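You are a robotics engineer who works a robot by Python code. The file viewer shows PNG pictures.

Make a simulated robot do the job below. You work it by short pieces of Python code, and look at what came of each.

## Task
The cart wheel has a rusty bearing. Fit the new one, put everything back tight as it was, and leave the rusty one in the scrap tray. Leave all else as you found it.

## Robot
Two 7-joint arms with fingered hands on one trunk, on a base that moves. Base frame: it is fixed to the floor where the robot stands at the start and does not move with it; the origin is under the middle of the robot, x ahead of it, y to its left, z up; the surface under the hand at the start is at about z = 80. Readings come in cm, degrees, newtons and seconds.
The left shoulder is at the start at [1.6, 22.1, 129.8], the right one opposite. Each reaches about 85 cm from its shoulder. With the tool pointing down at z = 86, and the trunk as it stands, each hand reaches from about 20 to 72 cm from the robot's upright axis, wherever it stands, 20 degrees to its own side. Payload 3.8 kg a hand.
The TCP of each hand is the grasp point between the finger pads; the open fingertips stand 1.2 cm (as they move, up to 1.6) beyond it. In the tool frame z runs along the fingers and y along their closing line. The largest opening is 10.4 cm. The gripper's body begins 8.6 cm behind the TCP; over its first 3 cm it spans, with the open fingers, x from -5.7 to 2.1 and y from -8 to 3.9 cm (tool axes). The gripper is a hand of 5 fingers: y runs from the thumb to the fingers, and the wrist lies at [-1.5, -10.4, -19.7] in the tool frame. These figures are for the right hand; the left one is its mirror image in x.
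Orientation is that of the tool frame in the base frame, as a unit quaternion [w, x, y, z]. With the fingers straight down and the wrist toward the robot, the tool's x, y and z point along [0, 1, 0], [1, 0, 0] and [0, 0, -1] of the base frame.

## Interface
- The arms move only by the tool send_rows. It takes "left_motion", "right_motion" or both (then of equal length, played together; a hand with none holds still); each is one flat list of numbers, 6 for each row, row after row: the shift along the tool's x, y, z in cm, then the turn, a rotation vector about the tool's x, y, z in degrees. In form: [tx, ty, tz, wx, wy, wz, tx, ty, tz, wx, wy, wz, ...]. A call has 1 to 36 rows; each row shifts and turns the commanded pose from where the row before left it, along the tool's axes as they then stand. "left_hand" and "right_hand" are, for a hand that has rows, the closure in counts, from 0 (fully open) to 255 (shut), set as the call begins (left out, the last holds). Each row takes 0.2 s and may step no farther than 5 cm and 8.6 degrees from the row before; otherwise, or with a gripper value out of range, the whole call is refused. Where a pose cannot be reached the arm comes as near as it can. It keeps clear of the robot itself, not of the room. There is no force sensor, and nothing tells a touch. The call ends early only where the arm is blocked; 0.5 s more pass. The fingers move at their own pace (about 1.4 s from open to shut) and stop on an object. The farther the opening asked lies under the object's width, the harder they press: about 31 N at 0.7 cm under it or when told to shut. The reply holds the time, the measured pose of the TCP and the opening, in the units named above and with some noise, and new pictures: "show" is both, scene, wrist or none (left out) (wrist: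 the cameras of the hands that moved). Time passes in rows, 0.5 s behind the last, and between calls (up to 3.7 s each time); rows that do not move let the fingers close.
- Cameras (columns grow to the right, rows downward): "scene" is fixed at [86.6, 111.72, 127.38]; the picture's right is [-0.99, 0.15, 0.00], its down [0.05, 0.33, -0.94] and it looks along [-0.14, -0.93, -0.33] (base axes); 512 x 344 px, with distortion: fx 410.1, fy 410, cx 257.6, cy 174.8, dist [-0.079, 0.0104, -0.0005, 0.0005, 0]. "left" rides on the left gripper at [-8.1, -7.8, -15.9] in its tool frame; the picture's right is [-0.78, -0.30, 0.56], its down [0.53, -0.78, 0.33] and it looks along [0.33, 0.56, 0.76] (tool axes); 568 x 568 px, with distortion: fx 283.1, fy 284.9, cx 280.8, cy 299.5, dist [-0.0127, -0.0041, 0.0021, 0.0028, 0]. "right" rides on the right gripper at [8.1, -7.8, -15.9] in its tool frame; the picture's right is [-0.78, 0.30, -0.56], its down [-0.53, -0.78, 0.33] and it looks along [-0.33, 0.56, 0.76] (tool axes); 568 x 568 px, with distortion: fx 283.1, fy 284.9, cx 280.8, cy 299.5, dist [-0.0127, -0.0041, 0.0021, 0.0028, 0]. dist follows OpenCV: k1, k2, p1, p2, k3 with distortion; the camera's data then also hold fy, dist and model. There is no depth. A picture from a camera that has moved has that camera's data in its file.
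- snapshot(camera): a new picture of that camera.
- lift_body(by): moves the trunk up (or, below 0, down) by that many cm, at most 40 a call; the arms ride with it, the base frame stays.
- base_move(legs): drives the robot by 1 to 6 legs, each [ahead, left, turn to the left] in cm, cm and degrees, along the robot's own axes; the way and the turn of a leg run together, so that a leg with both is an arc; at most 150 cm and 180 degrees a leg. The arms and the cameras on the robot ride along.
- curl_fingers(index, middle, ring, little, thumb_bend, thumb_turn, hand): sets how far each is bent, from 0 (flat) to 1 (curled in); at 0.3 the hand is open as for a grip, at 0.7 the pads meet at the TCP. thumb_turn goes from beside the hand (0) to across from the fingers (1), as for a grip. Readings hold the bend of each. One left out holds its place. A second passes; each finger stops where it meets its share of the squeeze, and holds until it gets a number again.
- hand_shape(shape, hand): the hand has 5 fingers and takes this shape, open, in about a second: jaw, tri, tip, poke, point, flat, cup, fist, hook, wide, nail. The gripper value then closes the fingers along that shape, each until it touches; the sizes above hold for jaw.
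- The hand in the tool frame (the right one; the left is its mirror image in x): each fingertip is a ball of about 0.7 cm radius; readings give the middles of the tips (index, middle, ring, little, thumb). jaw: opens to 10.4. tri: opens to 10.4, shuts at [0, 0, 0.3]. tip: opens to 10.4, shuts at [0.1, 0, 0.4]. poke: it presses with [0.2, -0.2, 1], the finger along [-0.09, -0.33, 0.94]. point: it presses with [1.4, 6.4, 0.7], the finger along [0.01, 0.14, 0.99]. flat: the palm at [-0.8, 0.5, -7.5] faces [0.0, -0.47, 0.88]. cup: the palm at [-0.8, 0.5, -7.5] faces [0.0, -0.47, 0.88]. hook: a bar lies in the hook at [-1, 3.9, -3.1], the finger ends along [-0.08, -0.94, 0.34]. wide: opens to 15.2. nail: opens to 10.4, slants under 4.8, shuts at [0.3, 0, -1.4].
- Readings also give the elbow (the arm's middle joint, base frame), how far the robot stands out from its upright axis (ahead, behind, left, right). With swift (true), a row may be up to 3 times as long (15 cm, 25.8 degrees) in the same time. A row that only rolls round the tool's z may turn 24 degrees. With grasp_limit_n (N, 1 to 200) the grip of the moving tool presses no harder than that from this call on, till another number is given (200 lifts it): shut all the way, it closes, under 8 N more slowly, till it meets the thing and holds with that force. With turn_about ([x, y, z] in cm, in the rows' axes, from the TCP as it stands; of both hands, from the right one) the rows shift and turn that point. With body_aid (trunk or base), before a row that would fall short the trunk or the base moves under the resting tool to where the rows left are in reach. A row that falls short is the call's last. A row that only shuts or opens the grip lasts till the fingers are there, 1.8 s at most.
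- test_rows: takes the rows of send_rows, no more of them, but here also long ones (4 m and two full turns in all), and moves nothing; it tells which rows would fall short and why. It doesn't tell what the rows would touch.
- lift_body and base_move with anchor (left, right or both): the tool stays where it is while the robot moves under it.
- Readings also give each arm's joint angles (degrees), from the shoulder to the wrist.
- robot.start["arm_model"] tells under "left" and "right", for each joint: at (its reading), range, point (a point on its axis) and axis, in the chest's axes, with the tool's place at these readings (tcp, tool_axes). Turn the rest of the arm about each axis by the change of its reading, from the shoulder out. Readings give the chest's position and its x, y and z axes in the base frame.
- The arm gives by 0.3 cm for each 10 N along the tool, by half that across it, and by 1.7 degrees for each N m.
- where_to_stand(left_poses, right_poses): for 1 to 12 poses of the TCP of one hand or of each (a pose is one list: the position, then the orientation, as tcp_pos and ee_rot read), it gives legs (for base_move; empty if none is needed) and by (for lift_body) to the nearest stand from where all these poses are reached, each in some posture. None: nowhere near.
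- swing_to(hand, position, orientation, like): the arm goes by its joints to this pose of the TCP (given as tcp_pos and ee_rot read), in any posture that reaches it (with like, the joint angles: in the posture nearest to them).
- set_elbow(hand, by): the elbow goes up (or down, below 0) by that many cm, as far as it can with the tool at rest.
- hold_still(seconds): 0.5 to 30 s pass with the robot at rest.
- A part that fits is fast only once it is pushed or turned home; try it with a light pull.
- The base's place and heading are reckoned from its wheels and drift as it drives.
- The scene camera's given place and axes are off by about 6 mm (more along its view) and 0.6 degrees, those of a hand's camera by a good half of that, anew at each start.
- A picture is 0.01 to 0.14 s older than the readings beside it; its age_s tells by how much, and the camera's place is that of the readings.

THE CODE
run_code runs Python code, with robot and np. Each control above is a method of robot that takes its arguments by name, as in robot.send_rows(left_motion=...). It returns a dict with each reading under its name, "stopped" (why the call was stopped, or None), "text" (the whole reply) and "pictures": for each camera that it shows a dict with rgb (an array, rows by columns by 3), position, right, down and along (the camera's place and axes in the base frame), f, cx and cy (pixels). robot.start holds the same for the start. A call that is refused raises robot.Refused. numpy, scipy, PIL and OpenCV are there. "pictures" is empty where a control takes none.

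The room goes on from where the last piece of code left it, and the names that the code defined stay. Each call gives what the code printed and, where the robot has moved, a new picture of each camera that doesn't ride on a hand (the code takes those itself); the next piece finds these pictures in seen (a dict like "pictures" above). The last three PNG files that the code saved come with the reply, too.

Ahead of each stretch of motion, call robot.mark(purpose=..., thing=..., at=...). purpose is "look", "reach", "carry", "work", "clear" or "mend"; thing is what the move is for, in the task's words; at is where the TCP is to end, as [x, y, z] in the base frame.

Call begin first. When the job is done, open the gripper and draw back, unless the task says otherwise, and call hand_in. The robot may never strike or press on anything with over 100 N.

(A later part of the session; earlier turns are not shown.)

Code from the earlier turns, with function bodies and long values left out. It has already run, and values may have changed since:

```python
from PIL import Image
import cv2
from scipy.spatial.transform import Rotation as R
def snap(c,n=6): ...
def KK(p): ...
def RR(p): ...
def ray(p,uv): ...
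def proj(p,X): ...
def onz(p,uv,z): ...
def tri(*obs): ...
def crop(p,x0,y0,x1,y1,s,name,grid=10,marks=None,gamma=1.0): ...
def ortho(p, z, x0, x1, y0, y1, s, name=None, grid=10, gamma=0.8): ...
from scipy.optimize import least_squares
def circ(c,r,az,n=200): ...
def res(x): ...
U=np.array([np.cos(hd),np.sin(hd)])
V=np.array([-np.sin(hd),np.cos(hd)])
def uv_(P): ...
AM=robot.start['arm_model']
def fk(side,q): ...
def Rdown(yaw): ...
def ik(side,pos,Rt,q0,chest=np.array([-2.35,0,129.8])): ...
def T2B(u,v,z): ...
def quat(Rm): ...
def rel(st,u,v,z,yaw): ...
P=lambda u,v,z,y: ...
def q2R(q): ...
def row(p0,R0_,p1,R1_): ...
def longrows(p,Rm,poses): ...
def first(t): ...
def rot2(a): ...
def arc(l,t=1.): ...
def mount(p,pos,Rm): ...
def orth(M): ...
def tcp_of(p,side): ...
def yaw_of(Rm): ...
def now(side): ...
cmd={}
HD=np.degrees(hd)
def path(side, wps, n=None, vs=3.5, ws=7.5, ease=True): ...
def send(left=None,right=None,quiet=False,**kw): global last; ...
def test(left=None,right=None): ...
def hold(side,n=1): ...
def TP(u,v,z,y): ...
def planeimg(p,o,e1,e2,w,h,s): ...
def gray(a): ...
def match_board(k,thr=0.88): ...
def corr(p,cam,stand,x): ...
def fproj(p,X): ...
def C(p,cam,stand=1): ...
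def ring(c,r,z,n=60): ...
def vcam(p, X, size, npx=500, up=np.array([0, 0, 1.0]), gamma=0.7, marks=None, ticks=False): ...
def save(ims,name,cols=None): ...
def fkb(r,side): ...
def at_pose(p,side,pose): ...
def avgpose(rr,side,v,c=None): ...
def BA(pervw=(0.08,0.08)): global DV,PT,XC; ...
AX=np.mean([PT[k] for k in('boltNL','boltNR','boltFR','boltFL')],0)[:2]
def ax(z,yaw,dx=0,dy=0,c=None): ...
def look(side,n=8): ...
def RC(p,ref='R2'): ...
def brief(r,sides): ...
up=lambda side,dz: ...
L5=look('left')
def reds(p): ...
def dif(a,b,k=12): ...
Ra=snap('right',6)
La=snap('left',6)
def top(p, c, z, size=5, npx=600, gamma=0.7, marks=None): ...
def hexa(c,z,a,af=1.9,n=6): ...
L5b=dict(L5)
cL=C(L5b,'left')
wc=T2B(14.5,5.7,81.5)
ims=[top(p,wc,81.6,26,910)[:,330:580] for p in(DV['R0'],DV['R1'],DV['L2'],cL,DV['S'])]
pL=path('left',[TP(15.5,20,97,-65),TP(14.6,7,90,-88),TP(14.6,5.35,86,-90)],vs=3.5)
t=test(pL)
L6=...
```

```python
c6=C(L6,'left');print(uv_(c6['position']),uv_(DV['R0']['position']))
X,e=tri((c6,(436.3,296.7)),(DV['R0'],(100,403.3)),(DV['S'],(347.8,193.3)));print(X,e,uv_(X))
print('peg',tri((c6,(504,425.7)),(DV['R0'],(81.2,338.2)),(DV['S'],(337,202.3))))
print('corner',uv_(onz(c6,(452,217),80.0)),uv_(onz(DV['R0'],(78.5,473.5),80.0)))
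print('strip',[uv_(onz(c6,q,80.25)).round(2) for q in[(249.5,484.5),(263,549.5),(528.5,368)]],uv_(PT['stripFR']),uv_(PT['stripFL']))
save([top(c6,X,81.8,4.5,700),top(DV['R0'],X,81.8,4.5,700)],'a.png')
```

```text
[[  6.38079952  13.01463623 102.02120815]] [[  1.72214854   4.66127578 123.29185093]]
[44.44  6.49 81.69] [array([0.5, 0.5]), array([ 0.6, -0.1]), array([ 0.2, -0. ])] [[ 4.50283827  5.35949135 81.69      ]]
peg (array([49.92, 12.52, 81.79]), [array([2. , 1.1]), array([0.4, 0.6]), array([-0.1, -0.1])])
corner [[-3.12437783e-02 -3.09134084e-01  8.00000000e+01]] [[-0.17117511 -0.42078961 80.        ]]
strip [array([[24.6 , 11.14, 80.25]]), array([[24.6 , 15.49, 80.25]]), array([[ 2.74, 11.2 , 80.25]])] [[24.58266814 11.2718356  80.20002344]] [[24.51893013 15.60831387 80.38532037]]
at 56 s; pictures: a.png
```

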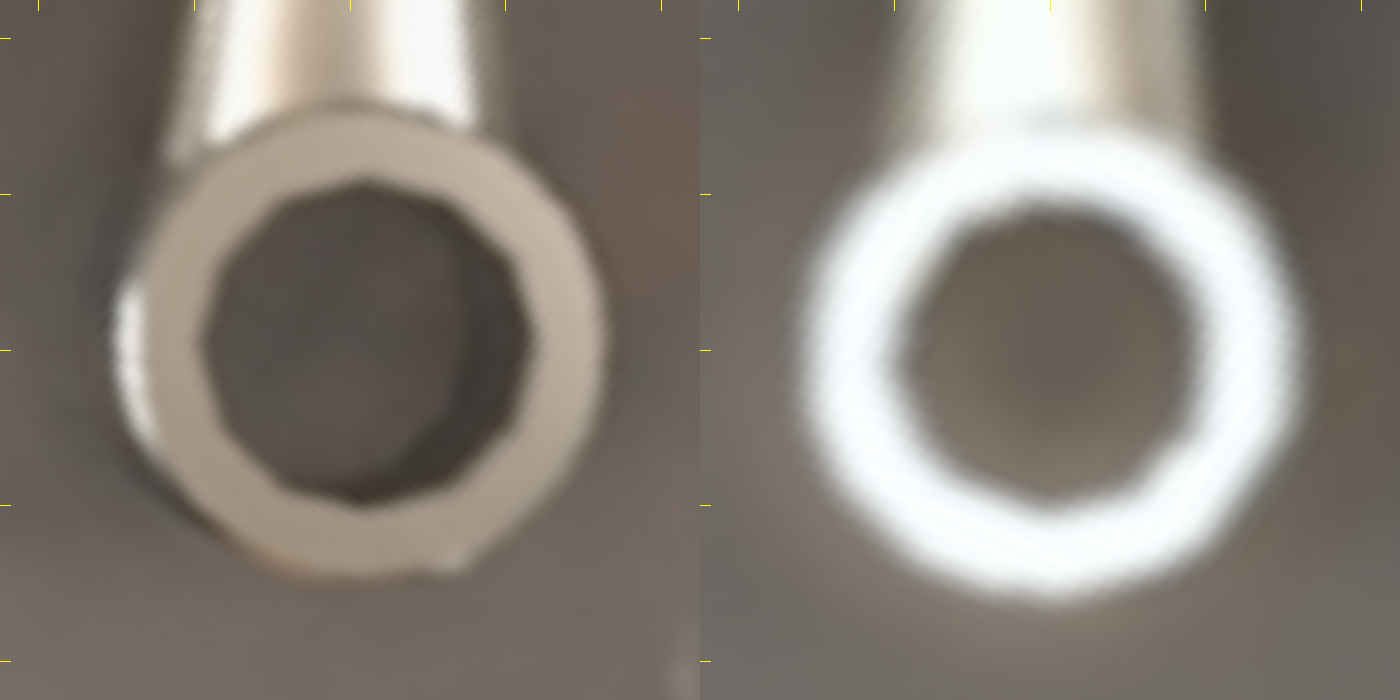

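```python
c0=dict(cmd)
pL=path('left',[TP(14.6,9,92,-88),TP(15,25,99,-70),TP(20,55,99,-75)],vs=3.8)
print(len(pL),test(pL))
cmd['left']=pL[-1]
for wl in([TP(-1,7,89,10),TP(9,6,89,-50),TP(13.9,5.3,86,-90)],):
    pR=path('right',wl);print(len(pR))
    RS=[pR[i] for i in range(0,len(pR),2)]+[pR[-1],TP(13.9,5.3,81.4,-90),TP(13.9,6,89,-88),TP(11,15,95,-45),TP(12,22,95,-10),TP(14,26.5,93.6,-10),TP(21.5,28,93.6,30),TP(25.5,32,93.6,60)]
    LS=[c0['left']]*0+[pL[3],pL[7],pL[-1]]+[pL[-1]]*(len(RS)-3)
    cmd.update(c0);print(test(LS,RS))
cmd.update(c0)
```

```text
16 every row is in reach
21
right hand would fall short: row 3 (row 3: joint 4 at its end (1 is at the shoulder); short by 1.6 cm and 7.0 degrees; another posture of the arm reaches the last pose; with body_aid the robot looks for a place from which the rows are in reach)
at 56 s; pictures: scene
```

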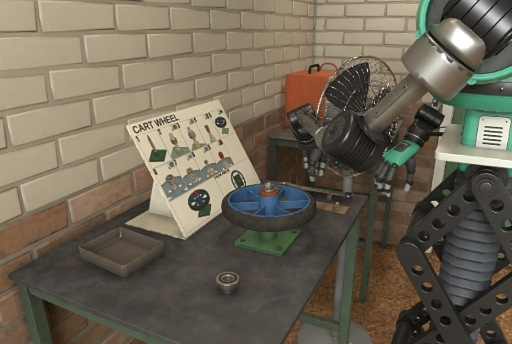

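```python
def base_of(rr): return np.array(rr['chest position']),orth(np.array(rr['chest axes']).T)
def ikb(side,pose,q0):
    c,A=base_of(last);m=AM[side];lo,hi=np.array(m['range']).T
    def r_(q):
        p,Rm,_=fk(side,q);return np.r_[A@p+c-pose[0],20*R.from_matrix(orth(A@Rm)@pose[1].T).as_rotvec(),0.002*(q-q0)]
    s=least_squares(r_,np.clip(q0,lo+2.1,hi-2.1),bounds=(lo+2,hi-2));pts=np.array(fk(side,s.x)[2])@A.T+c
    return s.x,pts
fc=np.array([32.3,-17.8,99.6]);fn=np.array([-np.sin(0.435),np.cos(0.435),0]);fe=np.array([np.cos(0.435),np.sin(0.435),0])
CAGE=np.vstack([circ(fc+fn*d,r_,0.435,40) for d,r_ in((0,20.2),(3,19.3),(6,15),(7.5,8),(8,1))])
def fandist(pts):
    seg=np.vstack([pts[3]+(pts[5]-pts[3])*t for t in np.linspace(0,1,8)]);d=np.linalg.norm(seg[:,None]-CAGE[None],axis=2).min(1);return d[0].round(1),d.min().round(1)
pL=path('left',[TP(14.6,9,92,-88),TP(15,25,99,-75),TP(19,52,96,-70)],vs=3.8)
pR=path('right',[TP(1,6,85.5,35),TP(9.5,6,87,-25),TP(13.9,5.3,86,-90)])
n0=5;n=n0+len(pR);PLs=pL+[pL[-1]]*(n-len(pL));PRs=hold('right',n0)+pR;print(n,test(PLs,PRs))
q=np.array(last['right_joint angles'])
for ps in pR[::3]+[pR[-1]]:
    q,pts=ikb('right',ps,q);print(q.round(),uv_(pts[3]).round(0),fandist(pts))
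```

```text
27 every row is in reach
[  68.   84. -132.  138.   -5.  -26.   54.] [[-22. -27. 125.]] (np.float64(24.3), np.float64(19.1))
[  70.   73. -123.  133.    3.  -36.   68.] [[-17. -26. 124.]] (np.float64(19.0), np.float64(14.8))
[  67.   66. -116.  131.    5.  -54.   87.] [[-14. -25. 122.]] (np.float64(15.9), np.float64(13.5))
[  65.   58. -110.  129.   10.  -72.  102.] [[-11. -22. 120.]] (np.float64(12.7), np.float64(11.8))
[  62.   49. -104.  123.   18.  -87.  116.] [[ -8. -20. 118.]] (np.float64(10.0), np.float64(10.0))
[ 59.  42. -97. 114.  27. -99. 129.] [[ -6. -17. 116.]] (np.float64(8.9), np.float64(8.9))
[  56.   35.  -90.  103.   34. -108.  142.] [[ -5. -14. 115.]] (np.float64(9.1), np.float64(9.1))
[  54.   30.  -84.   95.   39. -112.  151.] [[ -4. -12. 113.]] (np.float64(9.8), np.float64(9.7))
[  54.   30.  -84.   95.   39. -112.  151.] [[ -4. -12. 113.]] (np.float64(9.8), np.float64(9.7))
at 56 s; pictures: scene
```

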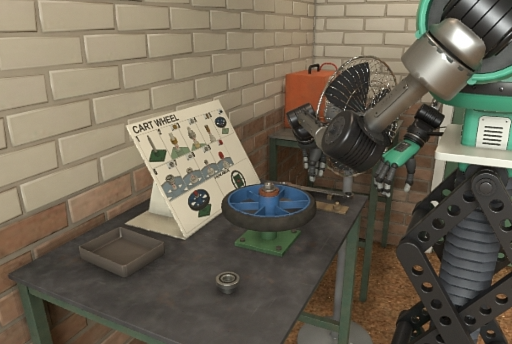

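```python
robot.mark(purpose='reach',thing='wrench',at=list(TP(13.9,5.3,81.4,-90)[0]))
last=robot.set_elbow(hand='right',by=-7);print(last['right_joint angles'],uv_(np.array(last['right_elbow'])),last['stopped']);brief(last,['right'])
q=np.array(last['right_joint angles']);mn=99
for ps in pR[::3]+[pR[-1]]:
    q,pts=ikb('right',ps,q);print(q.round(),uv_(pts[3]).round(0),fandist(pts));mn=min(mn,fandist(pts)[1])
print(test(PLs,PRs))
```

```text
[-39.6, 84.1, -24.5, 139.3, 6.8, -23.3, 32.6] [[-27.18411468 -27.40467677 124.55      ]] None
right t 59.0 cmd [33.13 13.89 85.01] yaw 49.9 w 5.87 q [-39.6, 84.1, -24.5, 139.3, 6.8, -23.3, 32.6] stop None
   read [-0.16 -0.15  0.32] [0.06 0.22 0.08] fk [-0.17 -0.15  0.18] [0.1  0.17 0.1 ] cam [-0.21 -0.07  0.16] [0.05 0.15 0.16] chest [28.07, 39.99, 129.61]
   tips [[0.67, 3.68, 0.44], [-1.12, 3.72, 0.32], [-2.73, 3.74, 0.0], [-4.14, 3.54, -1.08], [-0.04, -3.72, 0.29]]
[-33.  80. -28. 138.  13. -26.  27.] [[-28. -27. 123.]] (np.float64(28.5), np.float64(20.1))
[-16.  63. -31. 132.  21. -42.  25.] [[-28. -24. 115.]] (np.float64(26.3), np.float64(16.1))
[-14.  49. -29. 131.   8. -58.  39.] [[-29. -19. 109.]] (np.float64(27.5), np.float64(17.3))
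[-11.  35. -30. 128.  -6. -74.  52.] [[-28. -14. 105.]] (np.float64(28.3), np.float64(18.1))
[ -6.  23. -31. 123. -18. -87.  64.] [[-27.  -8. 102.]] (np.float64(29.1), np.float64(19.2))
[ -1.  12. -31. 114. -27. -99.  76.] [[-24.  -3. 101.]] (np.float64(28.7), np.float64(19.8))
[   5.    3.  -28.  103.  -34. -108.   88.] [[-20.   1. 101.]] (np.float64(28.5), np.float64(19.9))
[   9.   -3.  -23.   94.  -38. -113.   99.] [[-18.   4. 101.]] (np.float64(28.2), np.float64(19.3))
[   9.   -3.  -23.   94.  -38. -113.   99.] [[-18.   4. 101.]] (np.float64(28.2), np.float64(19.3))
every row is in reach
at 59 s; pictures: scene
```

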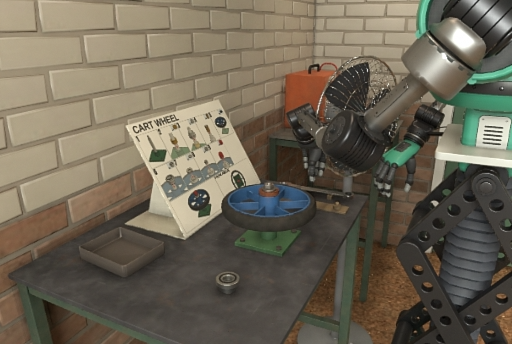

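```python
robot.mark(purpose='reach',thing='wrench',at=list(TP(13.9,5.3,81.4,-90)[0]))
send(PLs,PRs,right_hand=145)
print(uv_(np.array(last['right_elbow'])))
L7=look('left');R7=look('right')
crop(L7,0,0,568,568,2,'a.png',grid=50,gamma=0.8);crop(R7,0,0,568,568,2,'b.png',grid=50,gamma=0.8);print(reds(L7),reds(R7))
Image.fromarray(top(C(R7,'right'),wc,81.6,26,1170)[:,385:785]).save('c.png')
```

```text
EXTRA ["left joints allow a turn about the tool's z of: [140.0, -170.0]", "right joints allow a turn about the tool's z of: [10.0, -310.0]"]
left t 64.9 cmd [82.7  36.85 96.  ] yaw -70.0 w 4.45 q [14.3, 57.7, -13.8, 98.3, 88.9, -73.3, -56.0] stop None
   read [ 0.04 -0.    0.25] [-0.01 -0.11 -0.18] fk [0.16 0.03 0.27] [-0.05 -0.29 -0.15] cam [-0.06 -0.02  0.04] [-0.05 -0.22 -0.31] chest [28.13, 40.05, 129.56]
   tips [[-0.6, 2.85, 0.39], [1.07, 2.91, 0.37], [2.72, 3.01, 0.05], [4.21, 3.11, -1.14], [-0.05, -3.1, 0.34]]
right t 64.9 cmd [52.17  1.15 86.  ] yaw -90.0 w 4.37 q [9.5, -2.1, -24.1, 95.4, -36.1, -113.7, 99.2] stop None
   read [-0.39 -0.14  0.12] [-0.1  -0.33  0.11] fk [-0.21 -0.11  0.2 ] [ 0.01 -0.26  0.02] cam [-0.23 -0.13  0.07] [ 0.04 -0.34  0.07] chest [28.13, 40.05, 129.56]
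   tips [[0.64, 2.93, 0.45], [-1.16, 3.05, 0.39], [-2.75, 3.0, 0.01], [-4.26, 3.25, -1.23], [0.01, -3.08, 0.3]]
[[-18.29309162   3.46371173 100.91      ]]
[(array([206.6,  12.1]), np.int32(229)), (array([169.3, 146.6]), np.int32(33)), (array([188.1, 166.8]), np.int32(71)), (array([241. , 176.5]), np.int32(4))] [(array([359.3,  25.1]), np.int32(82)), (array([364.4,   3.9]), np.int32(21))]
at 65 s; pictures: scene, a.png, b.png, c.png
```

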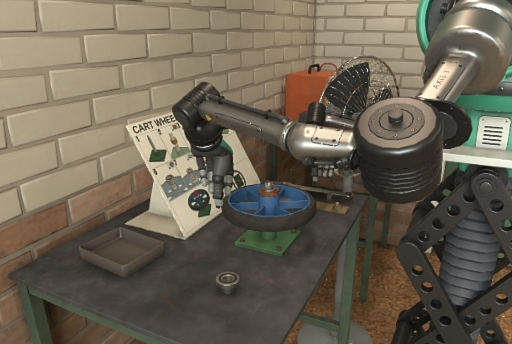

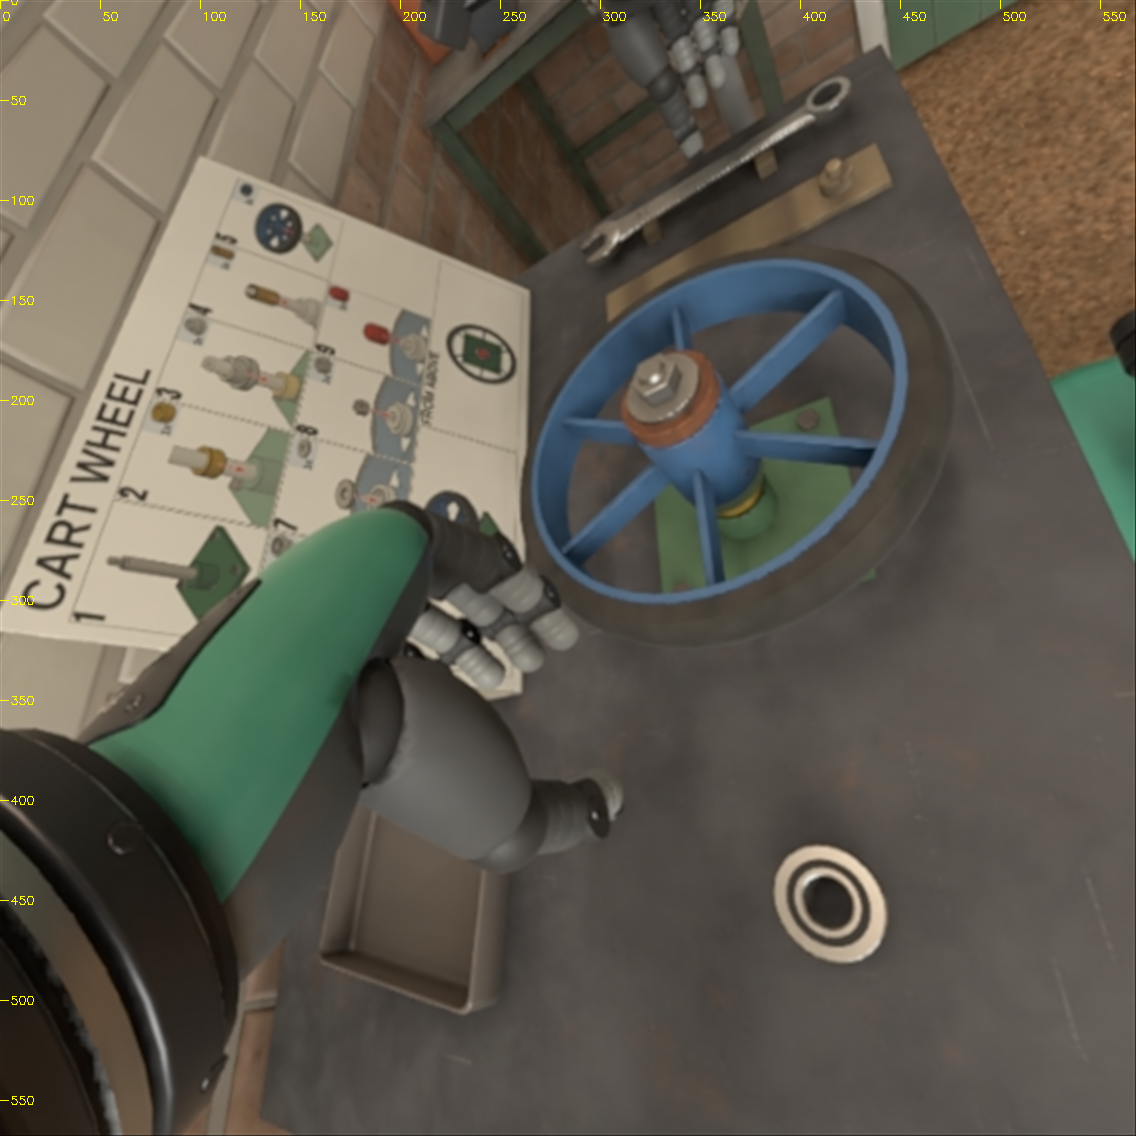

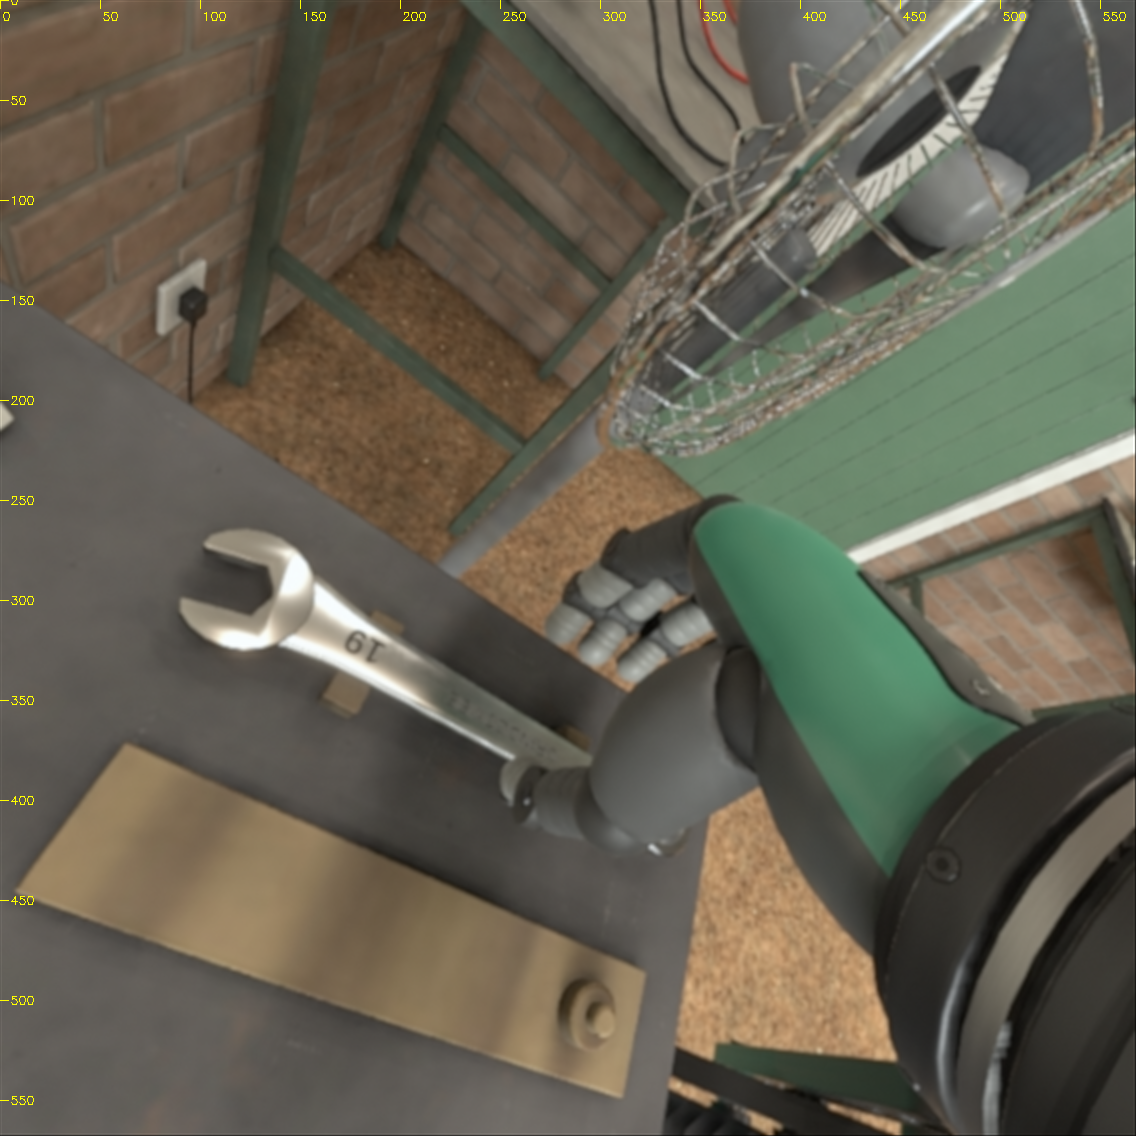

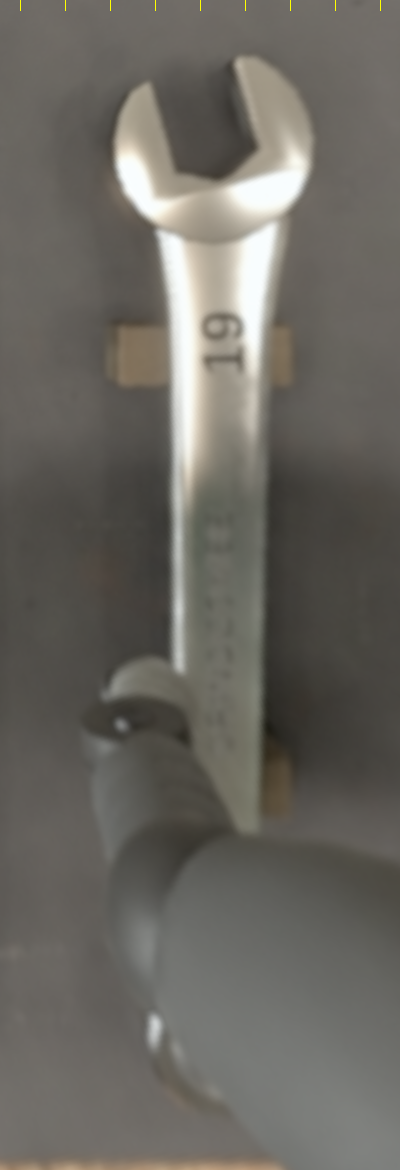

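```python
robot.mark(purpose='reach',thing='wrench',at=list(TP(14.05,5.52,81.3,-90)[0]))
send(right=path('right',[TP(14.05,5.52,81.3,-90)],vs=1.6),right_hand=160,grasp_limit_n=18,quiet=True)
brief(last,['right'])
send(right=hold('right'),right_hand=255,grasp_limit_n=18)
wgrip=cmd['right']
R8=look('right');L8=snap('left',6)
save([top(C(R8,'right'),T2B(19,5.5,0),81.6,18,900),vcam(C(L7|{'rgbf':L8['rgbf']},'left'),T2B(14,5.5,82),16,900,ticks=True)],'a.png')
```

```text
EXTRA ["right joints allow a turn about the tool's z of: [30.0, -310.0]"]
right t 66.2 cmd [52.42  1.24 81.3 ] yaw -90.0 w 3.88 q [10.5, 0.0, -26.8, 86.8, -31.2, -108.2, 106.5] stop None
   read [-0.14 -0.17 -0.04] [0. 0. 0.] fk [-0.24 -0.05  0.  ] [ 0.04 -0.03  0.13] cam [-0.14 -0.13  0.02] [-0.02 -0.06  0.16] chest [28.01, 40.12, 129.57]
   tips [[0.54, 2.73, 0.42], [-1.1, 2.69, 0.4], [-2.7, 2.73, -0.08], [-4.33, 2.91, -1.16], [-0.01, -2.73, 0.32]]
EXTRA ["right joints allow a turn about the tool's z of: [30.0, -310.0]"]
right t 68.6 cmd [52.42  1.24 81.3 ] yaw -90.0 w 0.44 q [10.4, -0.1, -26.9, 87.1, -31.3, -108.4, 106.5] stop None
   read [-0.05 -0.08  0.1 ] [ 0.11 -0.03  0.22] fk [-0.19  0.09  0.12] [ 0.06 -0.11  0.14] cam [-0.24 -0.01  0.05] [ 0.07 -0.07  0.22] chest [28.02, 40.1, 129.57]
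   tips [[0.53, 0.75, 0.31], [-1.11, 0.4, 0.24], [-2.78, 0.51, -0.16], [-4.15, 0.74, -1.18], [0.09, -0.01, -0.1]]
at 69 s; pictures: scene, a.png
```

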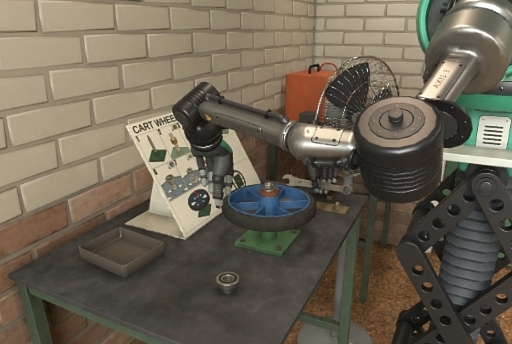

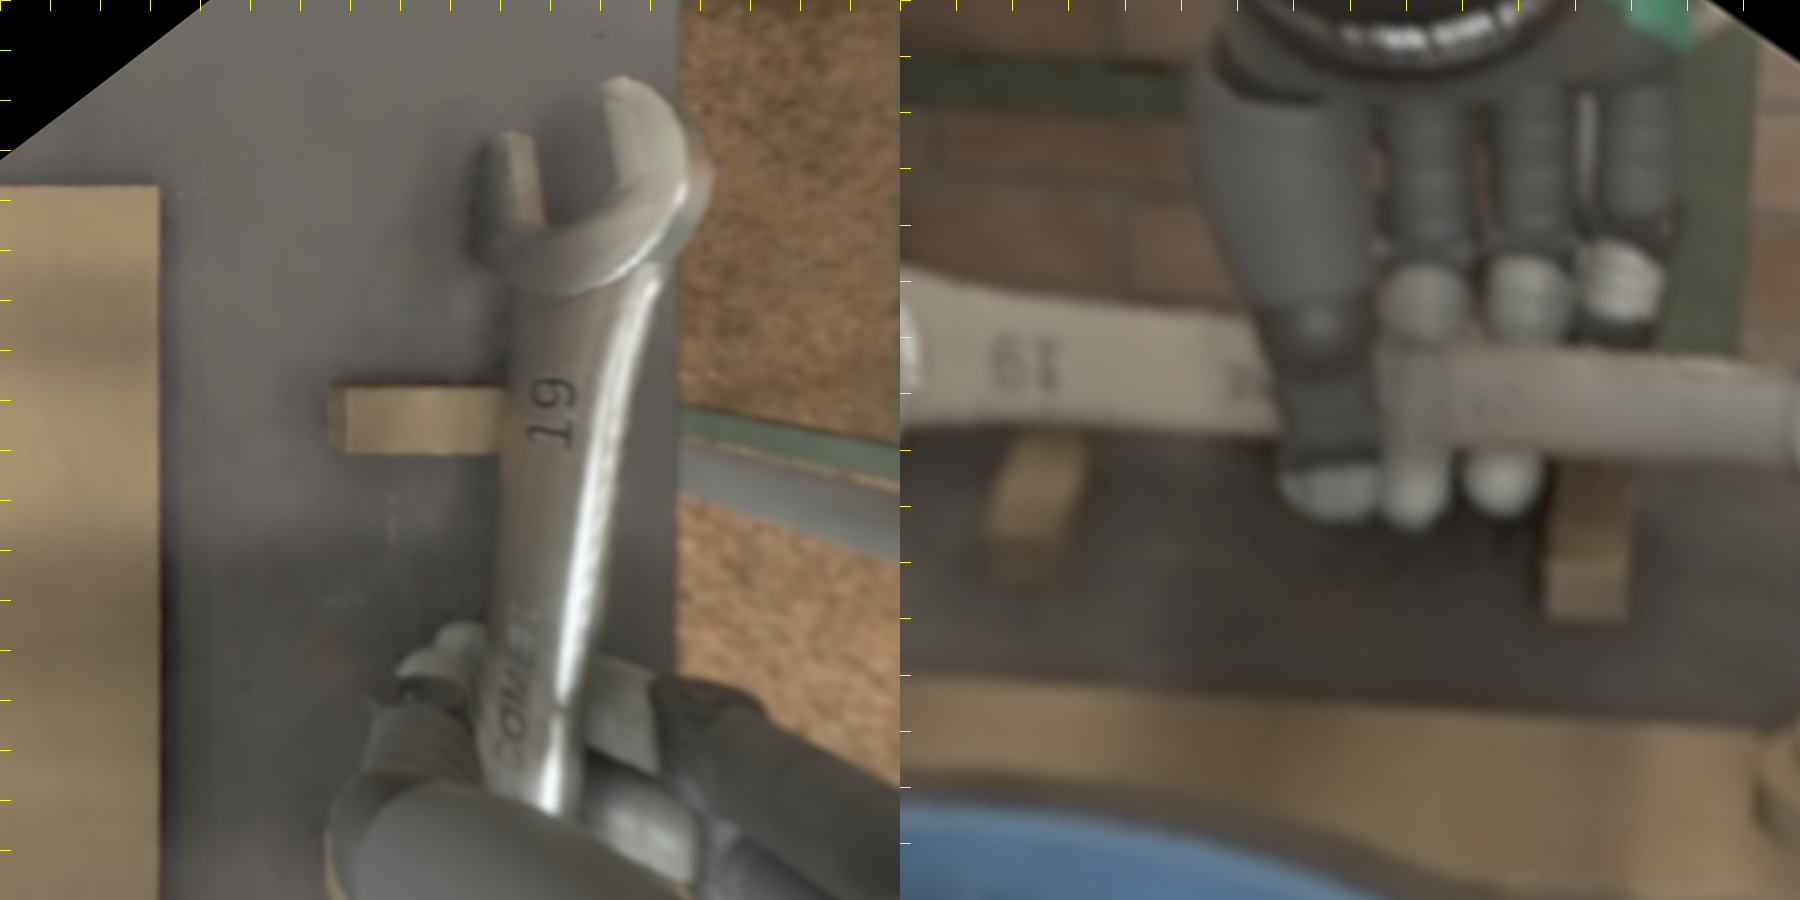

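```python
robot.mark(purpose='mend',thing='wrench',at=list(cmd['right'][0]))
ims=[]
for c in (228,210,195):
    send(right=hold('right'),right_hand=c,quiet=True);print(c,last['right_grip_width'],last['right_fingertips'])
    R8=look('right',2);L8=snap('left',2)
    ims+=[top(C(R8,'right'),T2B(19,5.5,0),81.6,18,550),vcam(C(L7|{'rgbf':L8['rgbf']},'left'),T2B(14,5.5,82),16,550,ticks=True)]
save(ims[::2]+ims[1::2],'a.png',3)
```

```text
EXTRA ["right joints allow a turn about the tool's z of: [30.0, -310.0]"]
228 1.27 [[0.52, 1.1, 0.4], [-1.16, 0.78, 0.25], [-2.84, 0.77, -0.09], [-4.18, 0.97, -1.21], [0.13, -0.49, -0.09]]
EXTRA ["right joints allow a turn about the tool's z of: [30.0, -310.0]"]
210 2.05 [[0.6, 1.98, 0.44], [-1.12, 1.57, 0.4], [-2.79, 1.64, -0.07], [-4.12, 1.84, -1.22], [0.02, -1.63, 0.26]]
EXTRA ["right joints allow a turn about the tool's z of: [30.0, -310.0]"]
195 2.49 [[0.54, 1.89, 0.3], [-1.07, 1.92, 0.47], [-2.83, 2.02, 0.04], [-4.21, 2.1, -1.27], [0.03, -1.99, 0.29]]
at 71 s; pictures: scene, a.png
```

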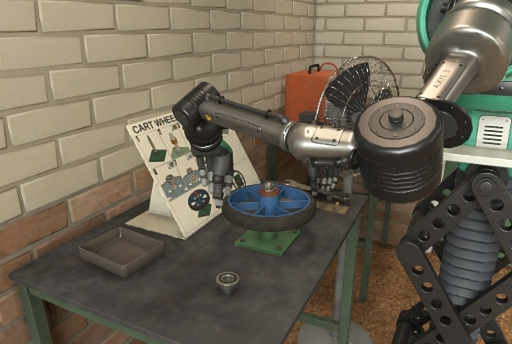

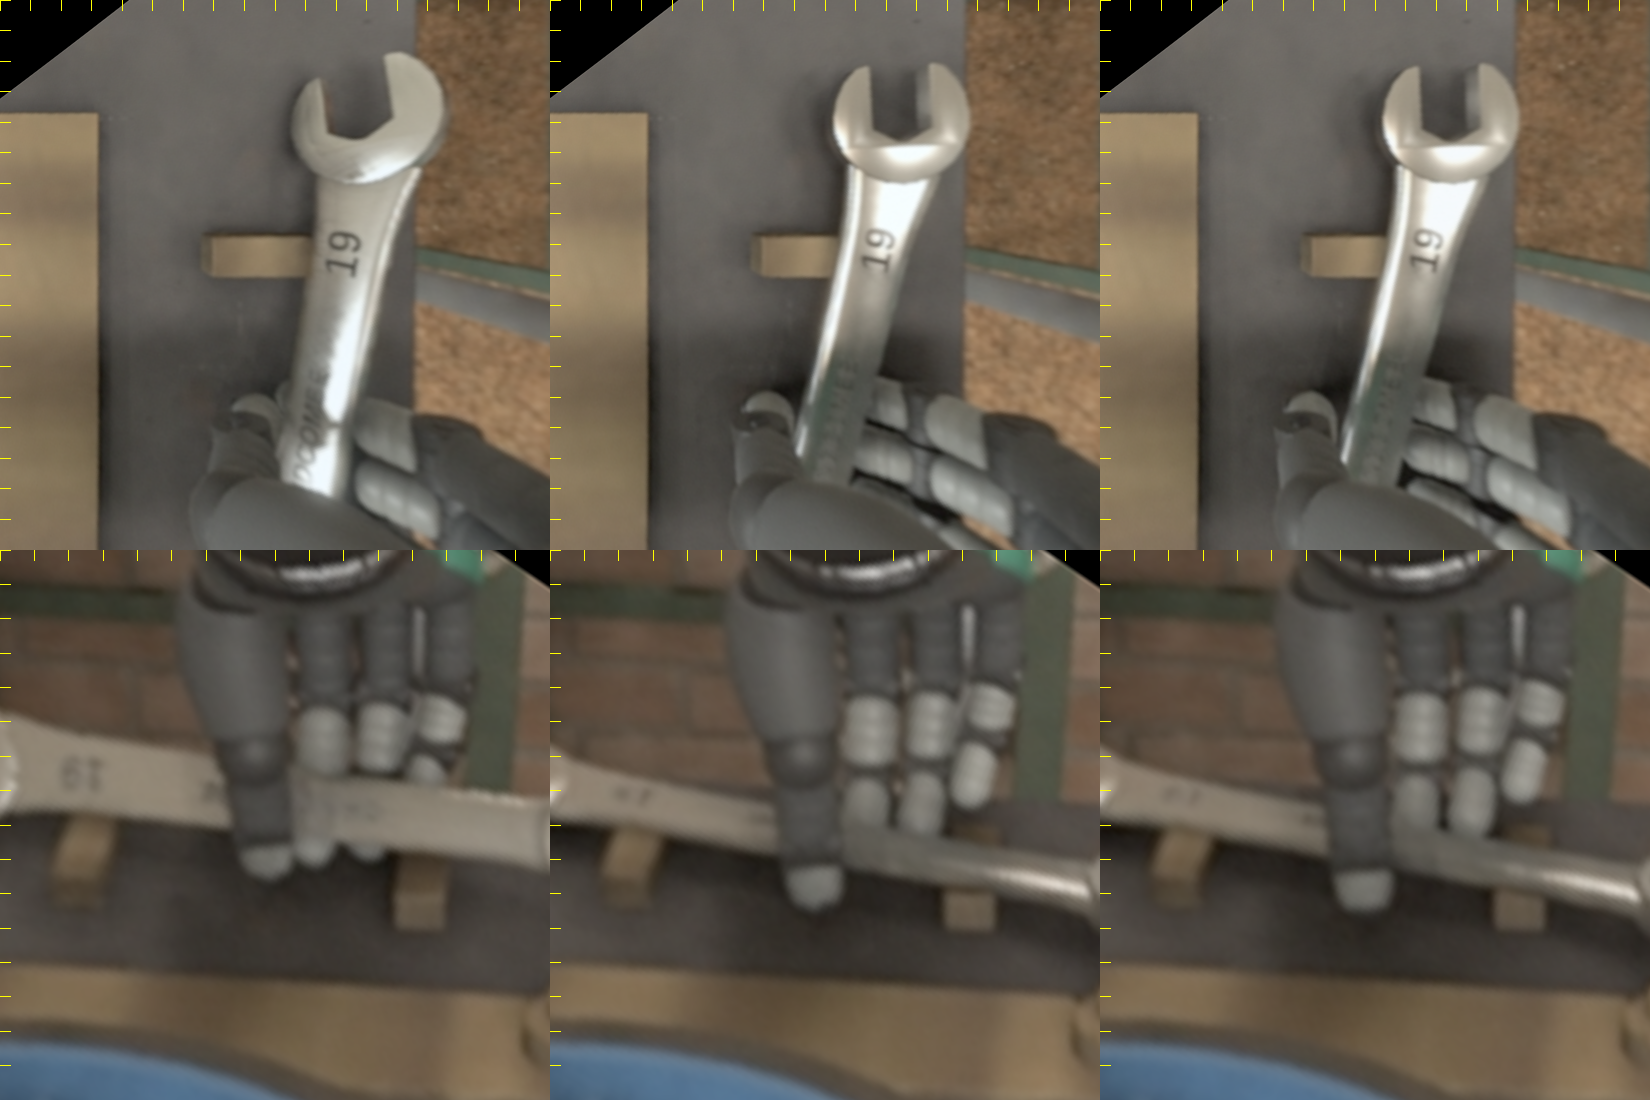

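```python
R8=look('right',10);L8=snap('left',10);S8=snap('scene',8)
cl=C(L7|{'rgbf':L8['rgbf']},'left');cl7=C(L7,'left');cr=C(R8,'right');cr7=C(R7,'right')
Image.fromarray(np.vstack([vcam(cl7,T2B(14,5.5,82),26,1560,ticks=True)[560:1000],vcam(cl,T2B(14,5.5,82),26,1560,ticks=True)[560:1000]])).save('a.png')
save([top(cr,T2B(19,5,0),81.6,16,900),top(cr7,T2B(19,5,0),81.6,16,900)],'b.png')
Image.fromarray(np.vstack([vcam(DV['S'],T2B(14,5.5,82),26,1300,ticks=True)[450:850],vcam(DV['S']|{'rgbf':S8['rgbf']},T2B(14,5.5,82),26,1300,ticks=True)[450:850]])).save('c.png')
```

```text
at 71 s; pictures: a.png, b.png, c.png
```

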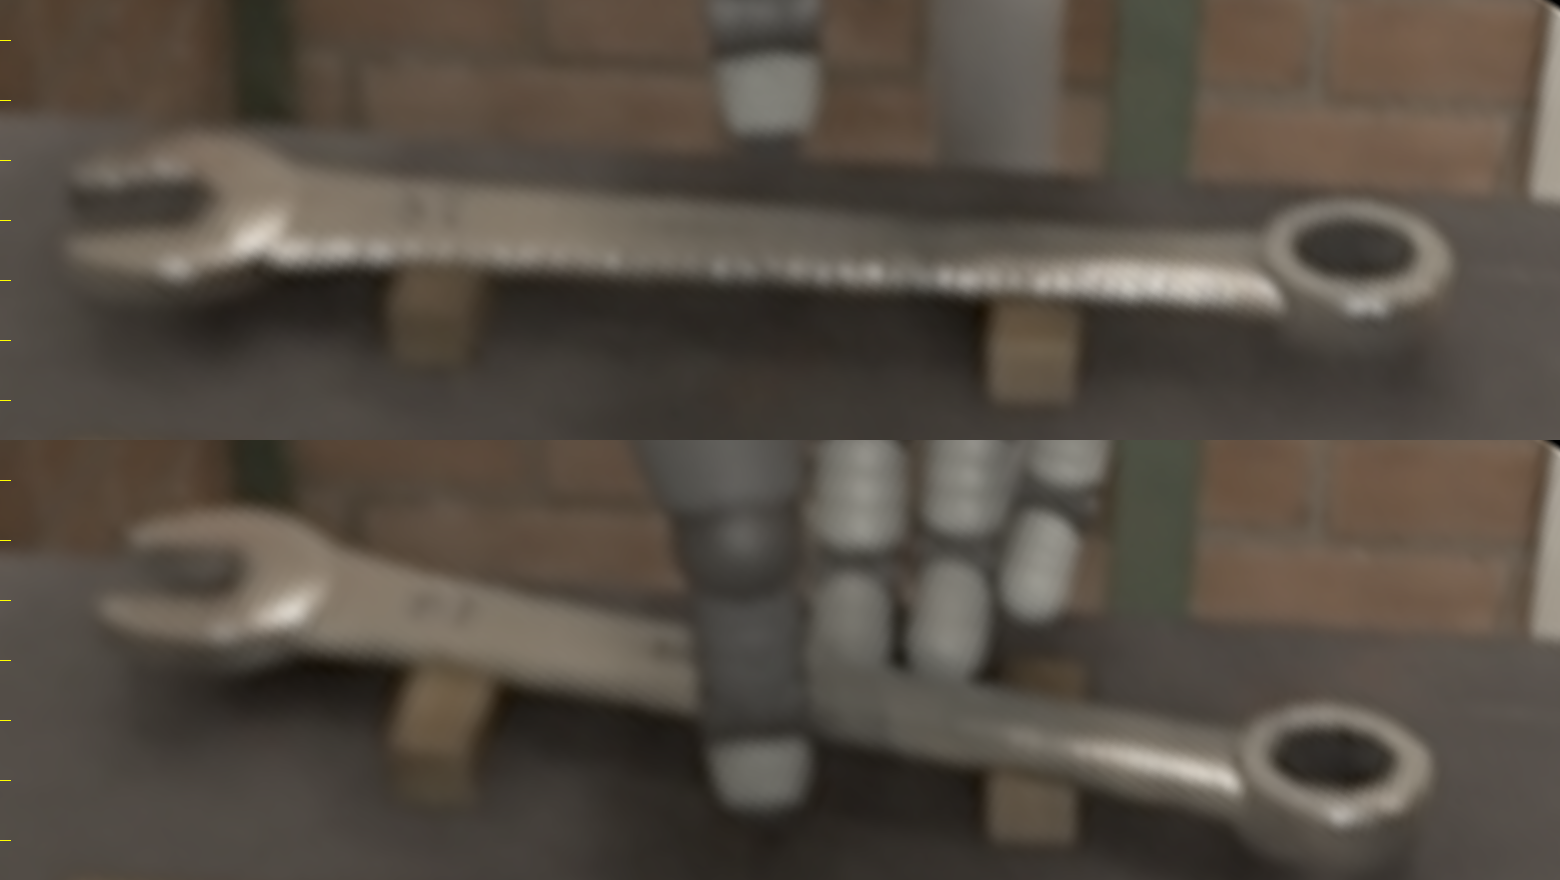

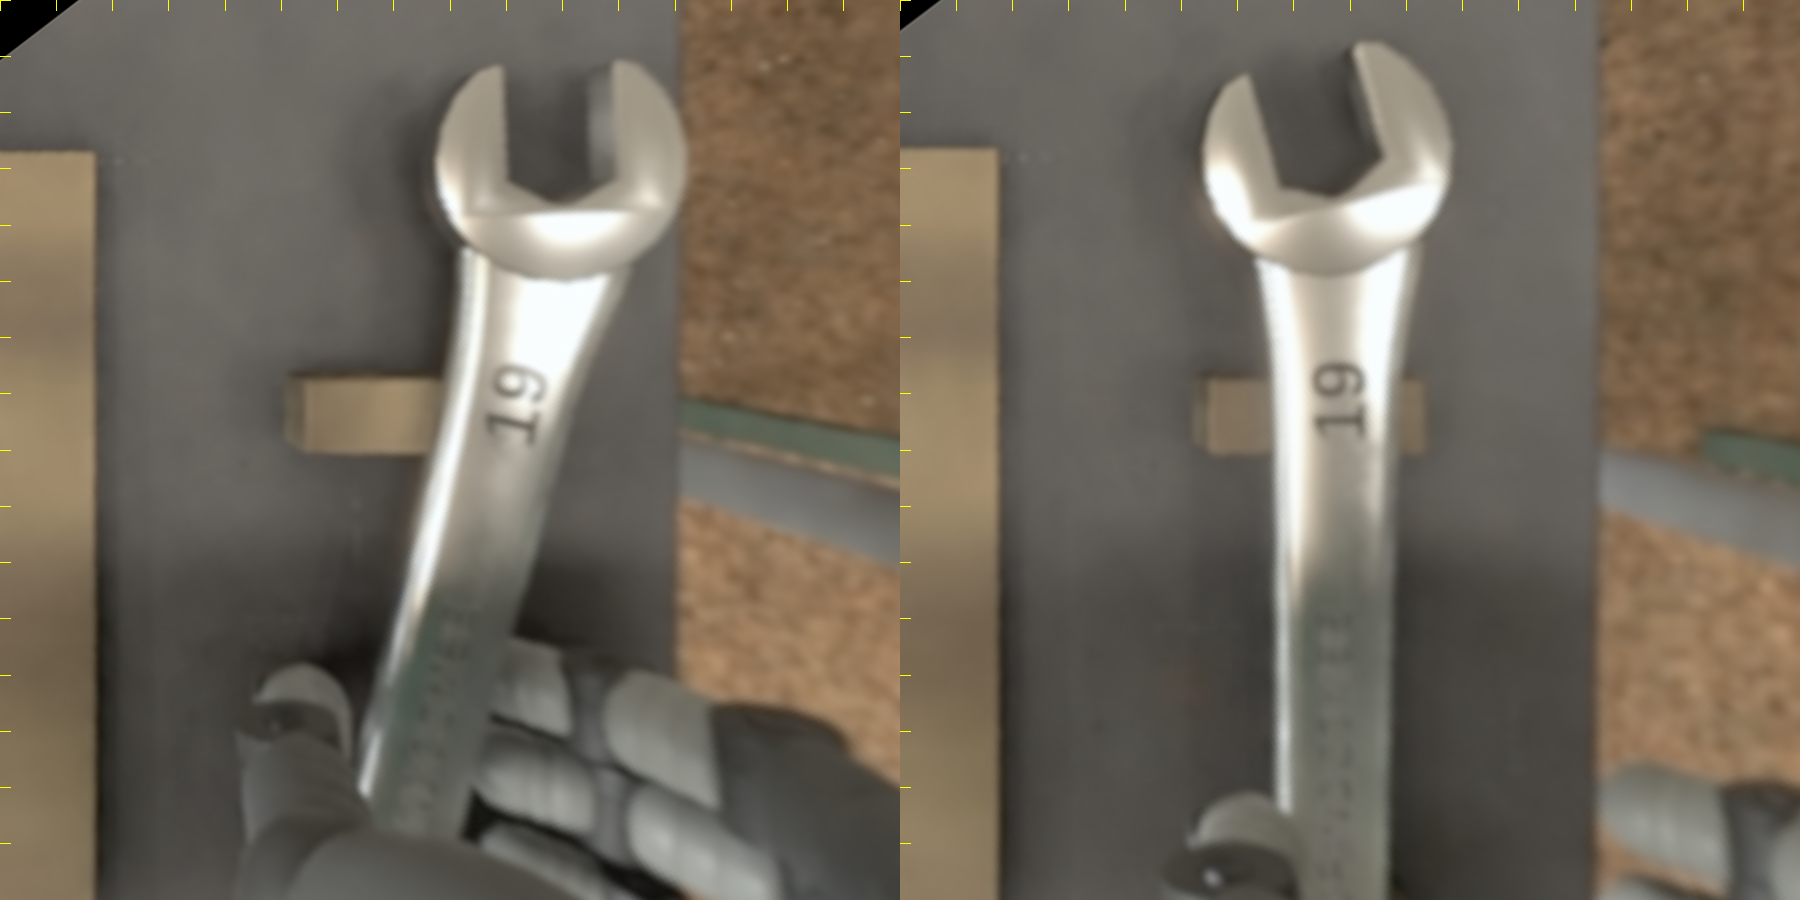

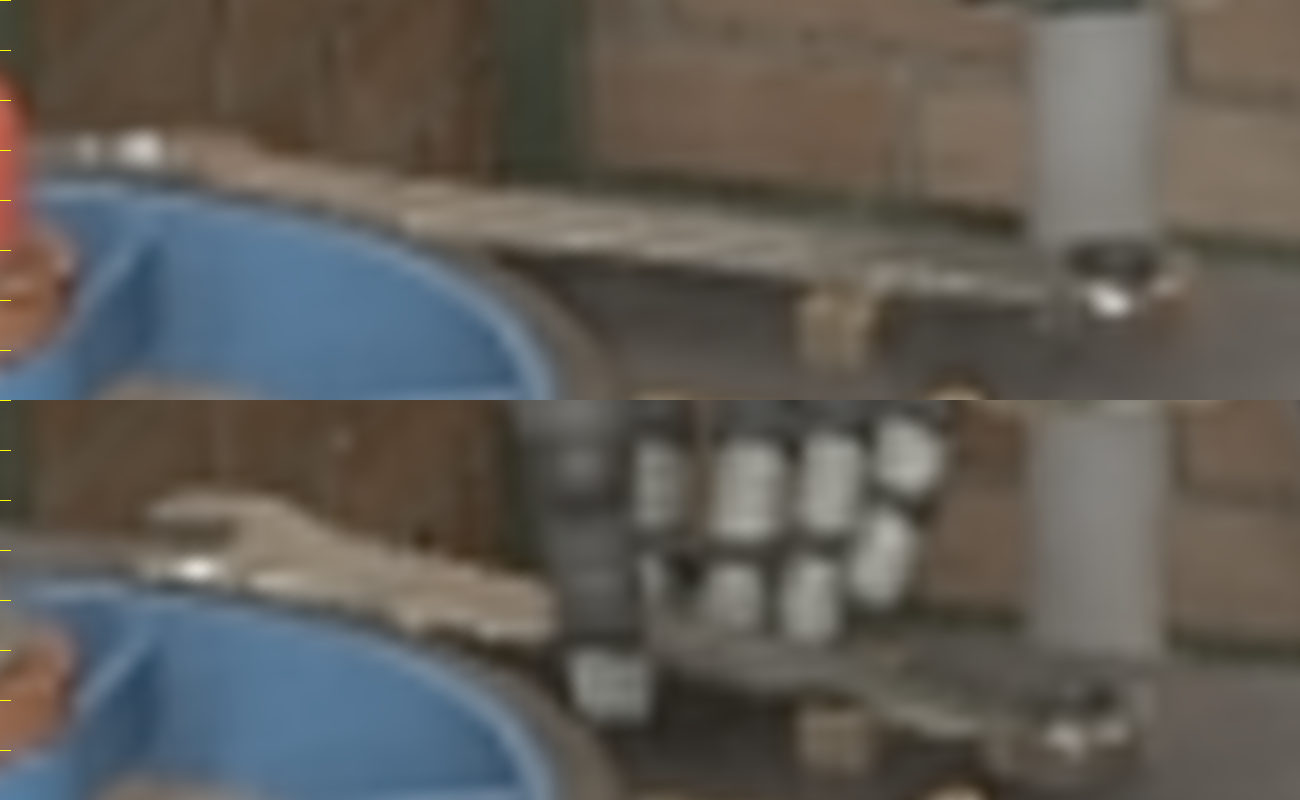

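```python
def vpix(p,X,size,npx,x,y):
    a=np.array(X,float)-p['position'];a/=np.linalg.norm(a);r_=np.cross(a,[0,0,1.]);r_/=np.linalg.norm(r_);dn=np.cross(a,r_)
    return fproj(p,np.array(X)+(x-npx/2)*size/npx*r_+(y-npx/2)*size/npx*dn)[0]
def tpix(p,c,z,size,npx,x,y): return fproj(p,np.r_[np.array(c[:2])+(npx/2-y)*size/npx*U+(npx/2-x)*size/npx*V,z])[0]
Xc=T2B(14,5.5,82)
for nm,a,b in [('19 before',(cl7,vpix(cl7,Xc,26,1560,431,212+560)),(cr7,tpix(cr7,T2B(19,5,0),81.6,16,900,438,400))),
               ('19 now',(cl,vpix(cl,Xc,26,1560,441,606-440+560)),(cr,tpix(cr,T2B(19,5,0),81.6,16,900,517,405))),
               ('ring',(cl7,vpix(cl7,Xc,26,1560,1354,247+560)),(c6,(436.3,296.7))),
               ('block top',(cl,vpix(cl,Xc,26,1560,432,735-440+560)),(cr,tpix(cr,T2B(19,5,0),81.6,16,900,305,416))),
               ('block foot',(cl,vpix(cl,Xc,26,1560,432,806-440+560)),(cr,tpix(cr,T2B(19,5,0),81.6,16,900,287,413))),
               ('thumb',(cl,vpix(cl,Xc,26,1560,762,765-440+560)),(cr,tpix(cr,T2B(19,5,0),81.6,16,900,303,708)))]:
    X,e=tri(a,b);print(nm,uv_(X).round(2),e)
pr_,Rr_=avgpose(last,'right',R8|{k:robot.snapshot(camera='right')['pictures']['right'][k] for k in('position','right','down','along')},cmd['right'])
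tips=np.array(last['right_fingertips'])@Rr_.T+pr_;print(uv_(tips).round(2))
save([vcam(cl,tips[4],6,700,marks=tips,ticks=True),vcam(cr,tips[4],6,700,marks=tips,ticks=True)],'a.png')
```

```text
19 before [[19.93  5.25 81.66]] [array([ 0.2, -0.2]), array([-0.5, -0.1])]
19 now [[19.92  4.06 81.92]] [array([ 0.3, -0.5]), array([-1.4, -0. ])]
ring [[ 4.53  5.45 82.05]] [array([-0.1,  0. ]), array([ 0.1, -0.1])]
block top [[19.56  7.48 81.37]] [array([-0.1,  0.1]), array([0.3, 0. ])]
block foot [[19.51  7.37 79.99]] [array([ 0.5, -0.7]), array([-2.1, -0.1])]
thumb [[14.12  7.39 81.08]] [array([-0.1,  0.2]), array([ 0.5, -0.1])]
[[14.53  3.53 81.07]
 [12.92  3.5  80.9 ]
 [11.16  3.39 81.33]
 [ 9.78  3.31 82.64]
 [14.01  7.41 81.08]]
at 71 s; pictures: a.png
```

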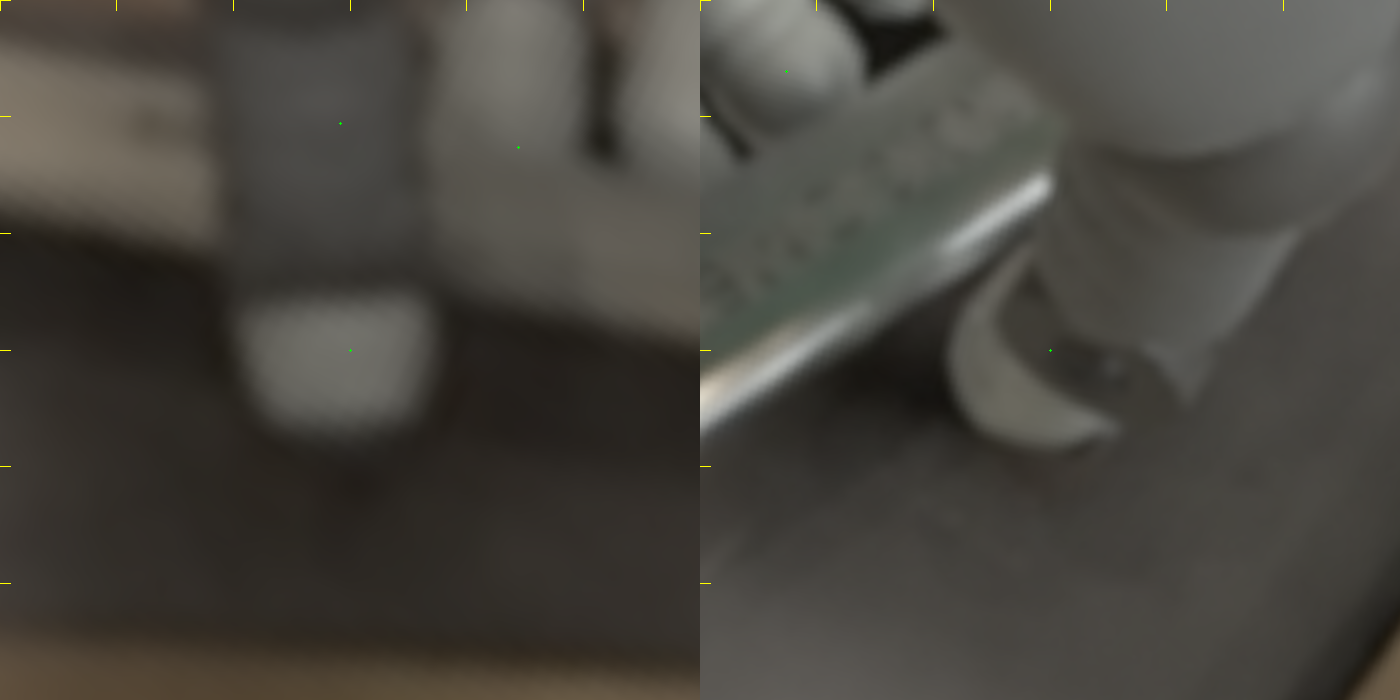

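```python
g=TP(14.05,5.55,81.88,-102)
robot.mark(purpose='mend',thing='wrench',at=list(g[0]))
send(right=path('right',[g],n=3),right_hand=182,quiet=True)
send(right=hold('right'),right_hand=213,grasp_limit_n=18)
R8=look('right',8);L8=snap('left',8)
cl=C(L7|{'rgbf':L8['rgbf']},'left');cr=C(R8,'right')
Image.fromarray(vcam(cl,T2B(14,5.5,82),26,1560,ticks=True)[560:1000]).save('a.png')
save([top(cr,T2B(19,5,0),81.85,16,900)],'b.png')
```

```text
EXTRA ["right joints allow a turn about the tool's z of: [10.0, -320.0]"]
EXTRA ["right joints allow a turn about the tool's z of: [10.0, -320.0]"]
right t 74.5 cmd [52.43  1.27 81.88] yaw -102.0 w 1.84 q [14.4, -2.3, -25.0, 82.1, -29.6, -114.1, 115.3] stop None
   read [-0.02 -0.28  0.08] [0.14 0.32 0.4 ] fk [-0.19 -0.13  0.02] [0.11 0.29 0.3 ] cam [-0.01 -0.22 -0.12] [0.16 0.22 0.29] chest [28.01, 40.11, 129.55]
   tips [[0.62, 1.73, 0.43], [-1.07, 1.48, 0.4], [-2.72, 1.46, -0.02], [-4.27, 1.36, -1.16], [0.08, -1.27, 0.16]]
at 75 s; pictures: scene, a.png, b.png
```

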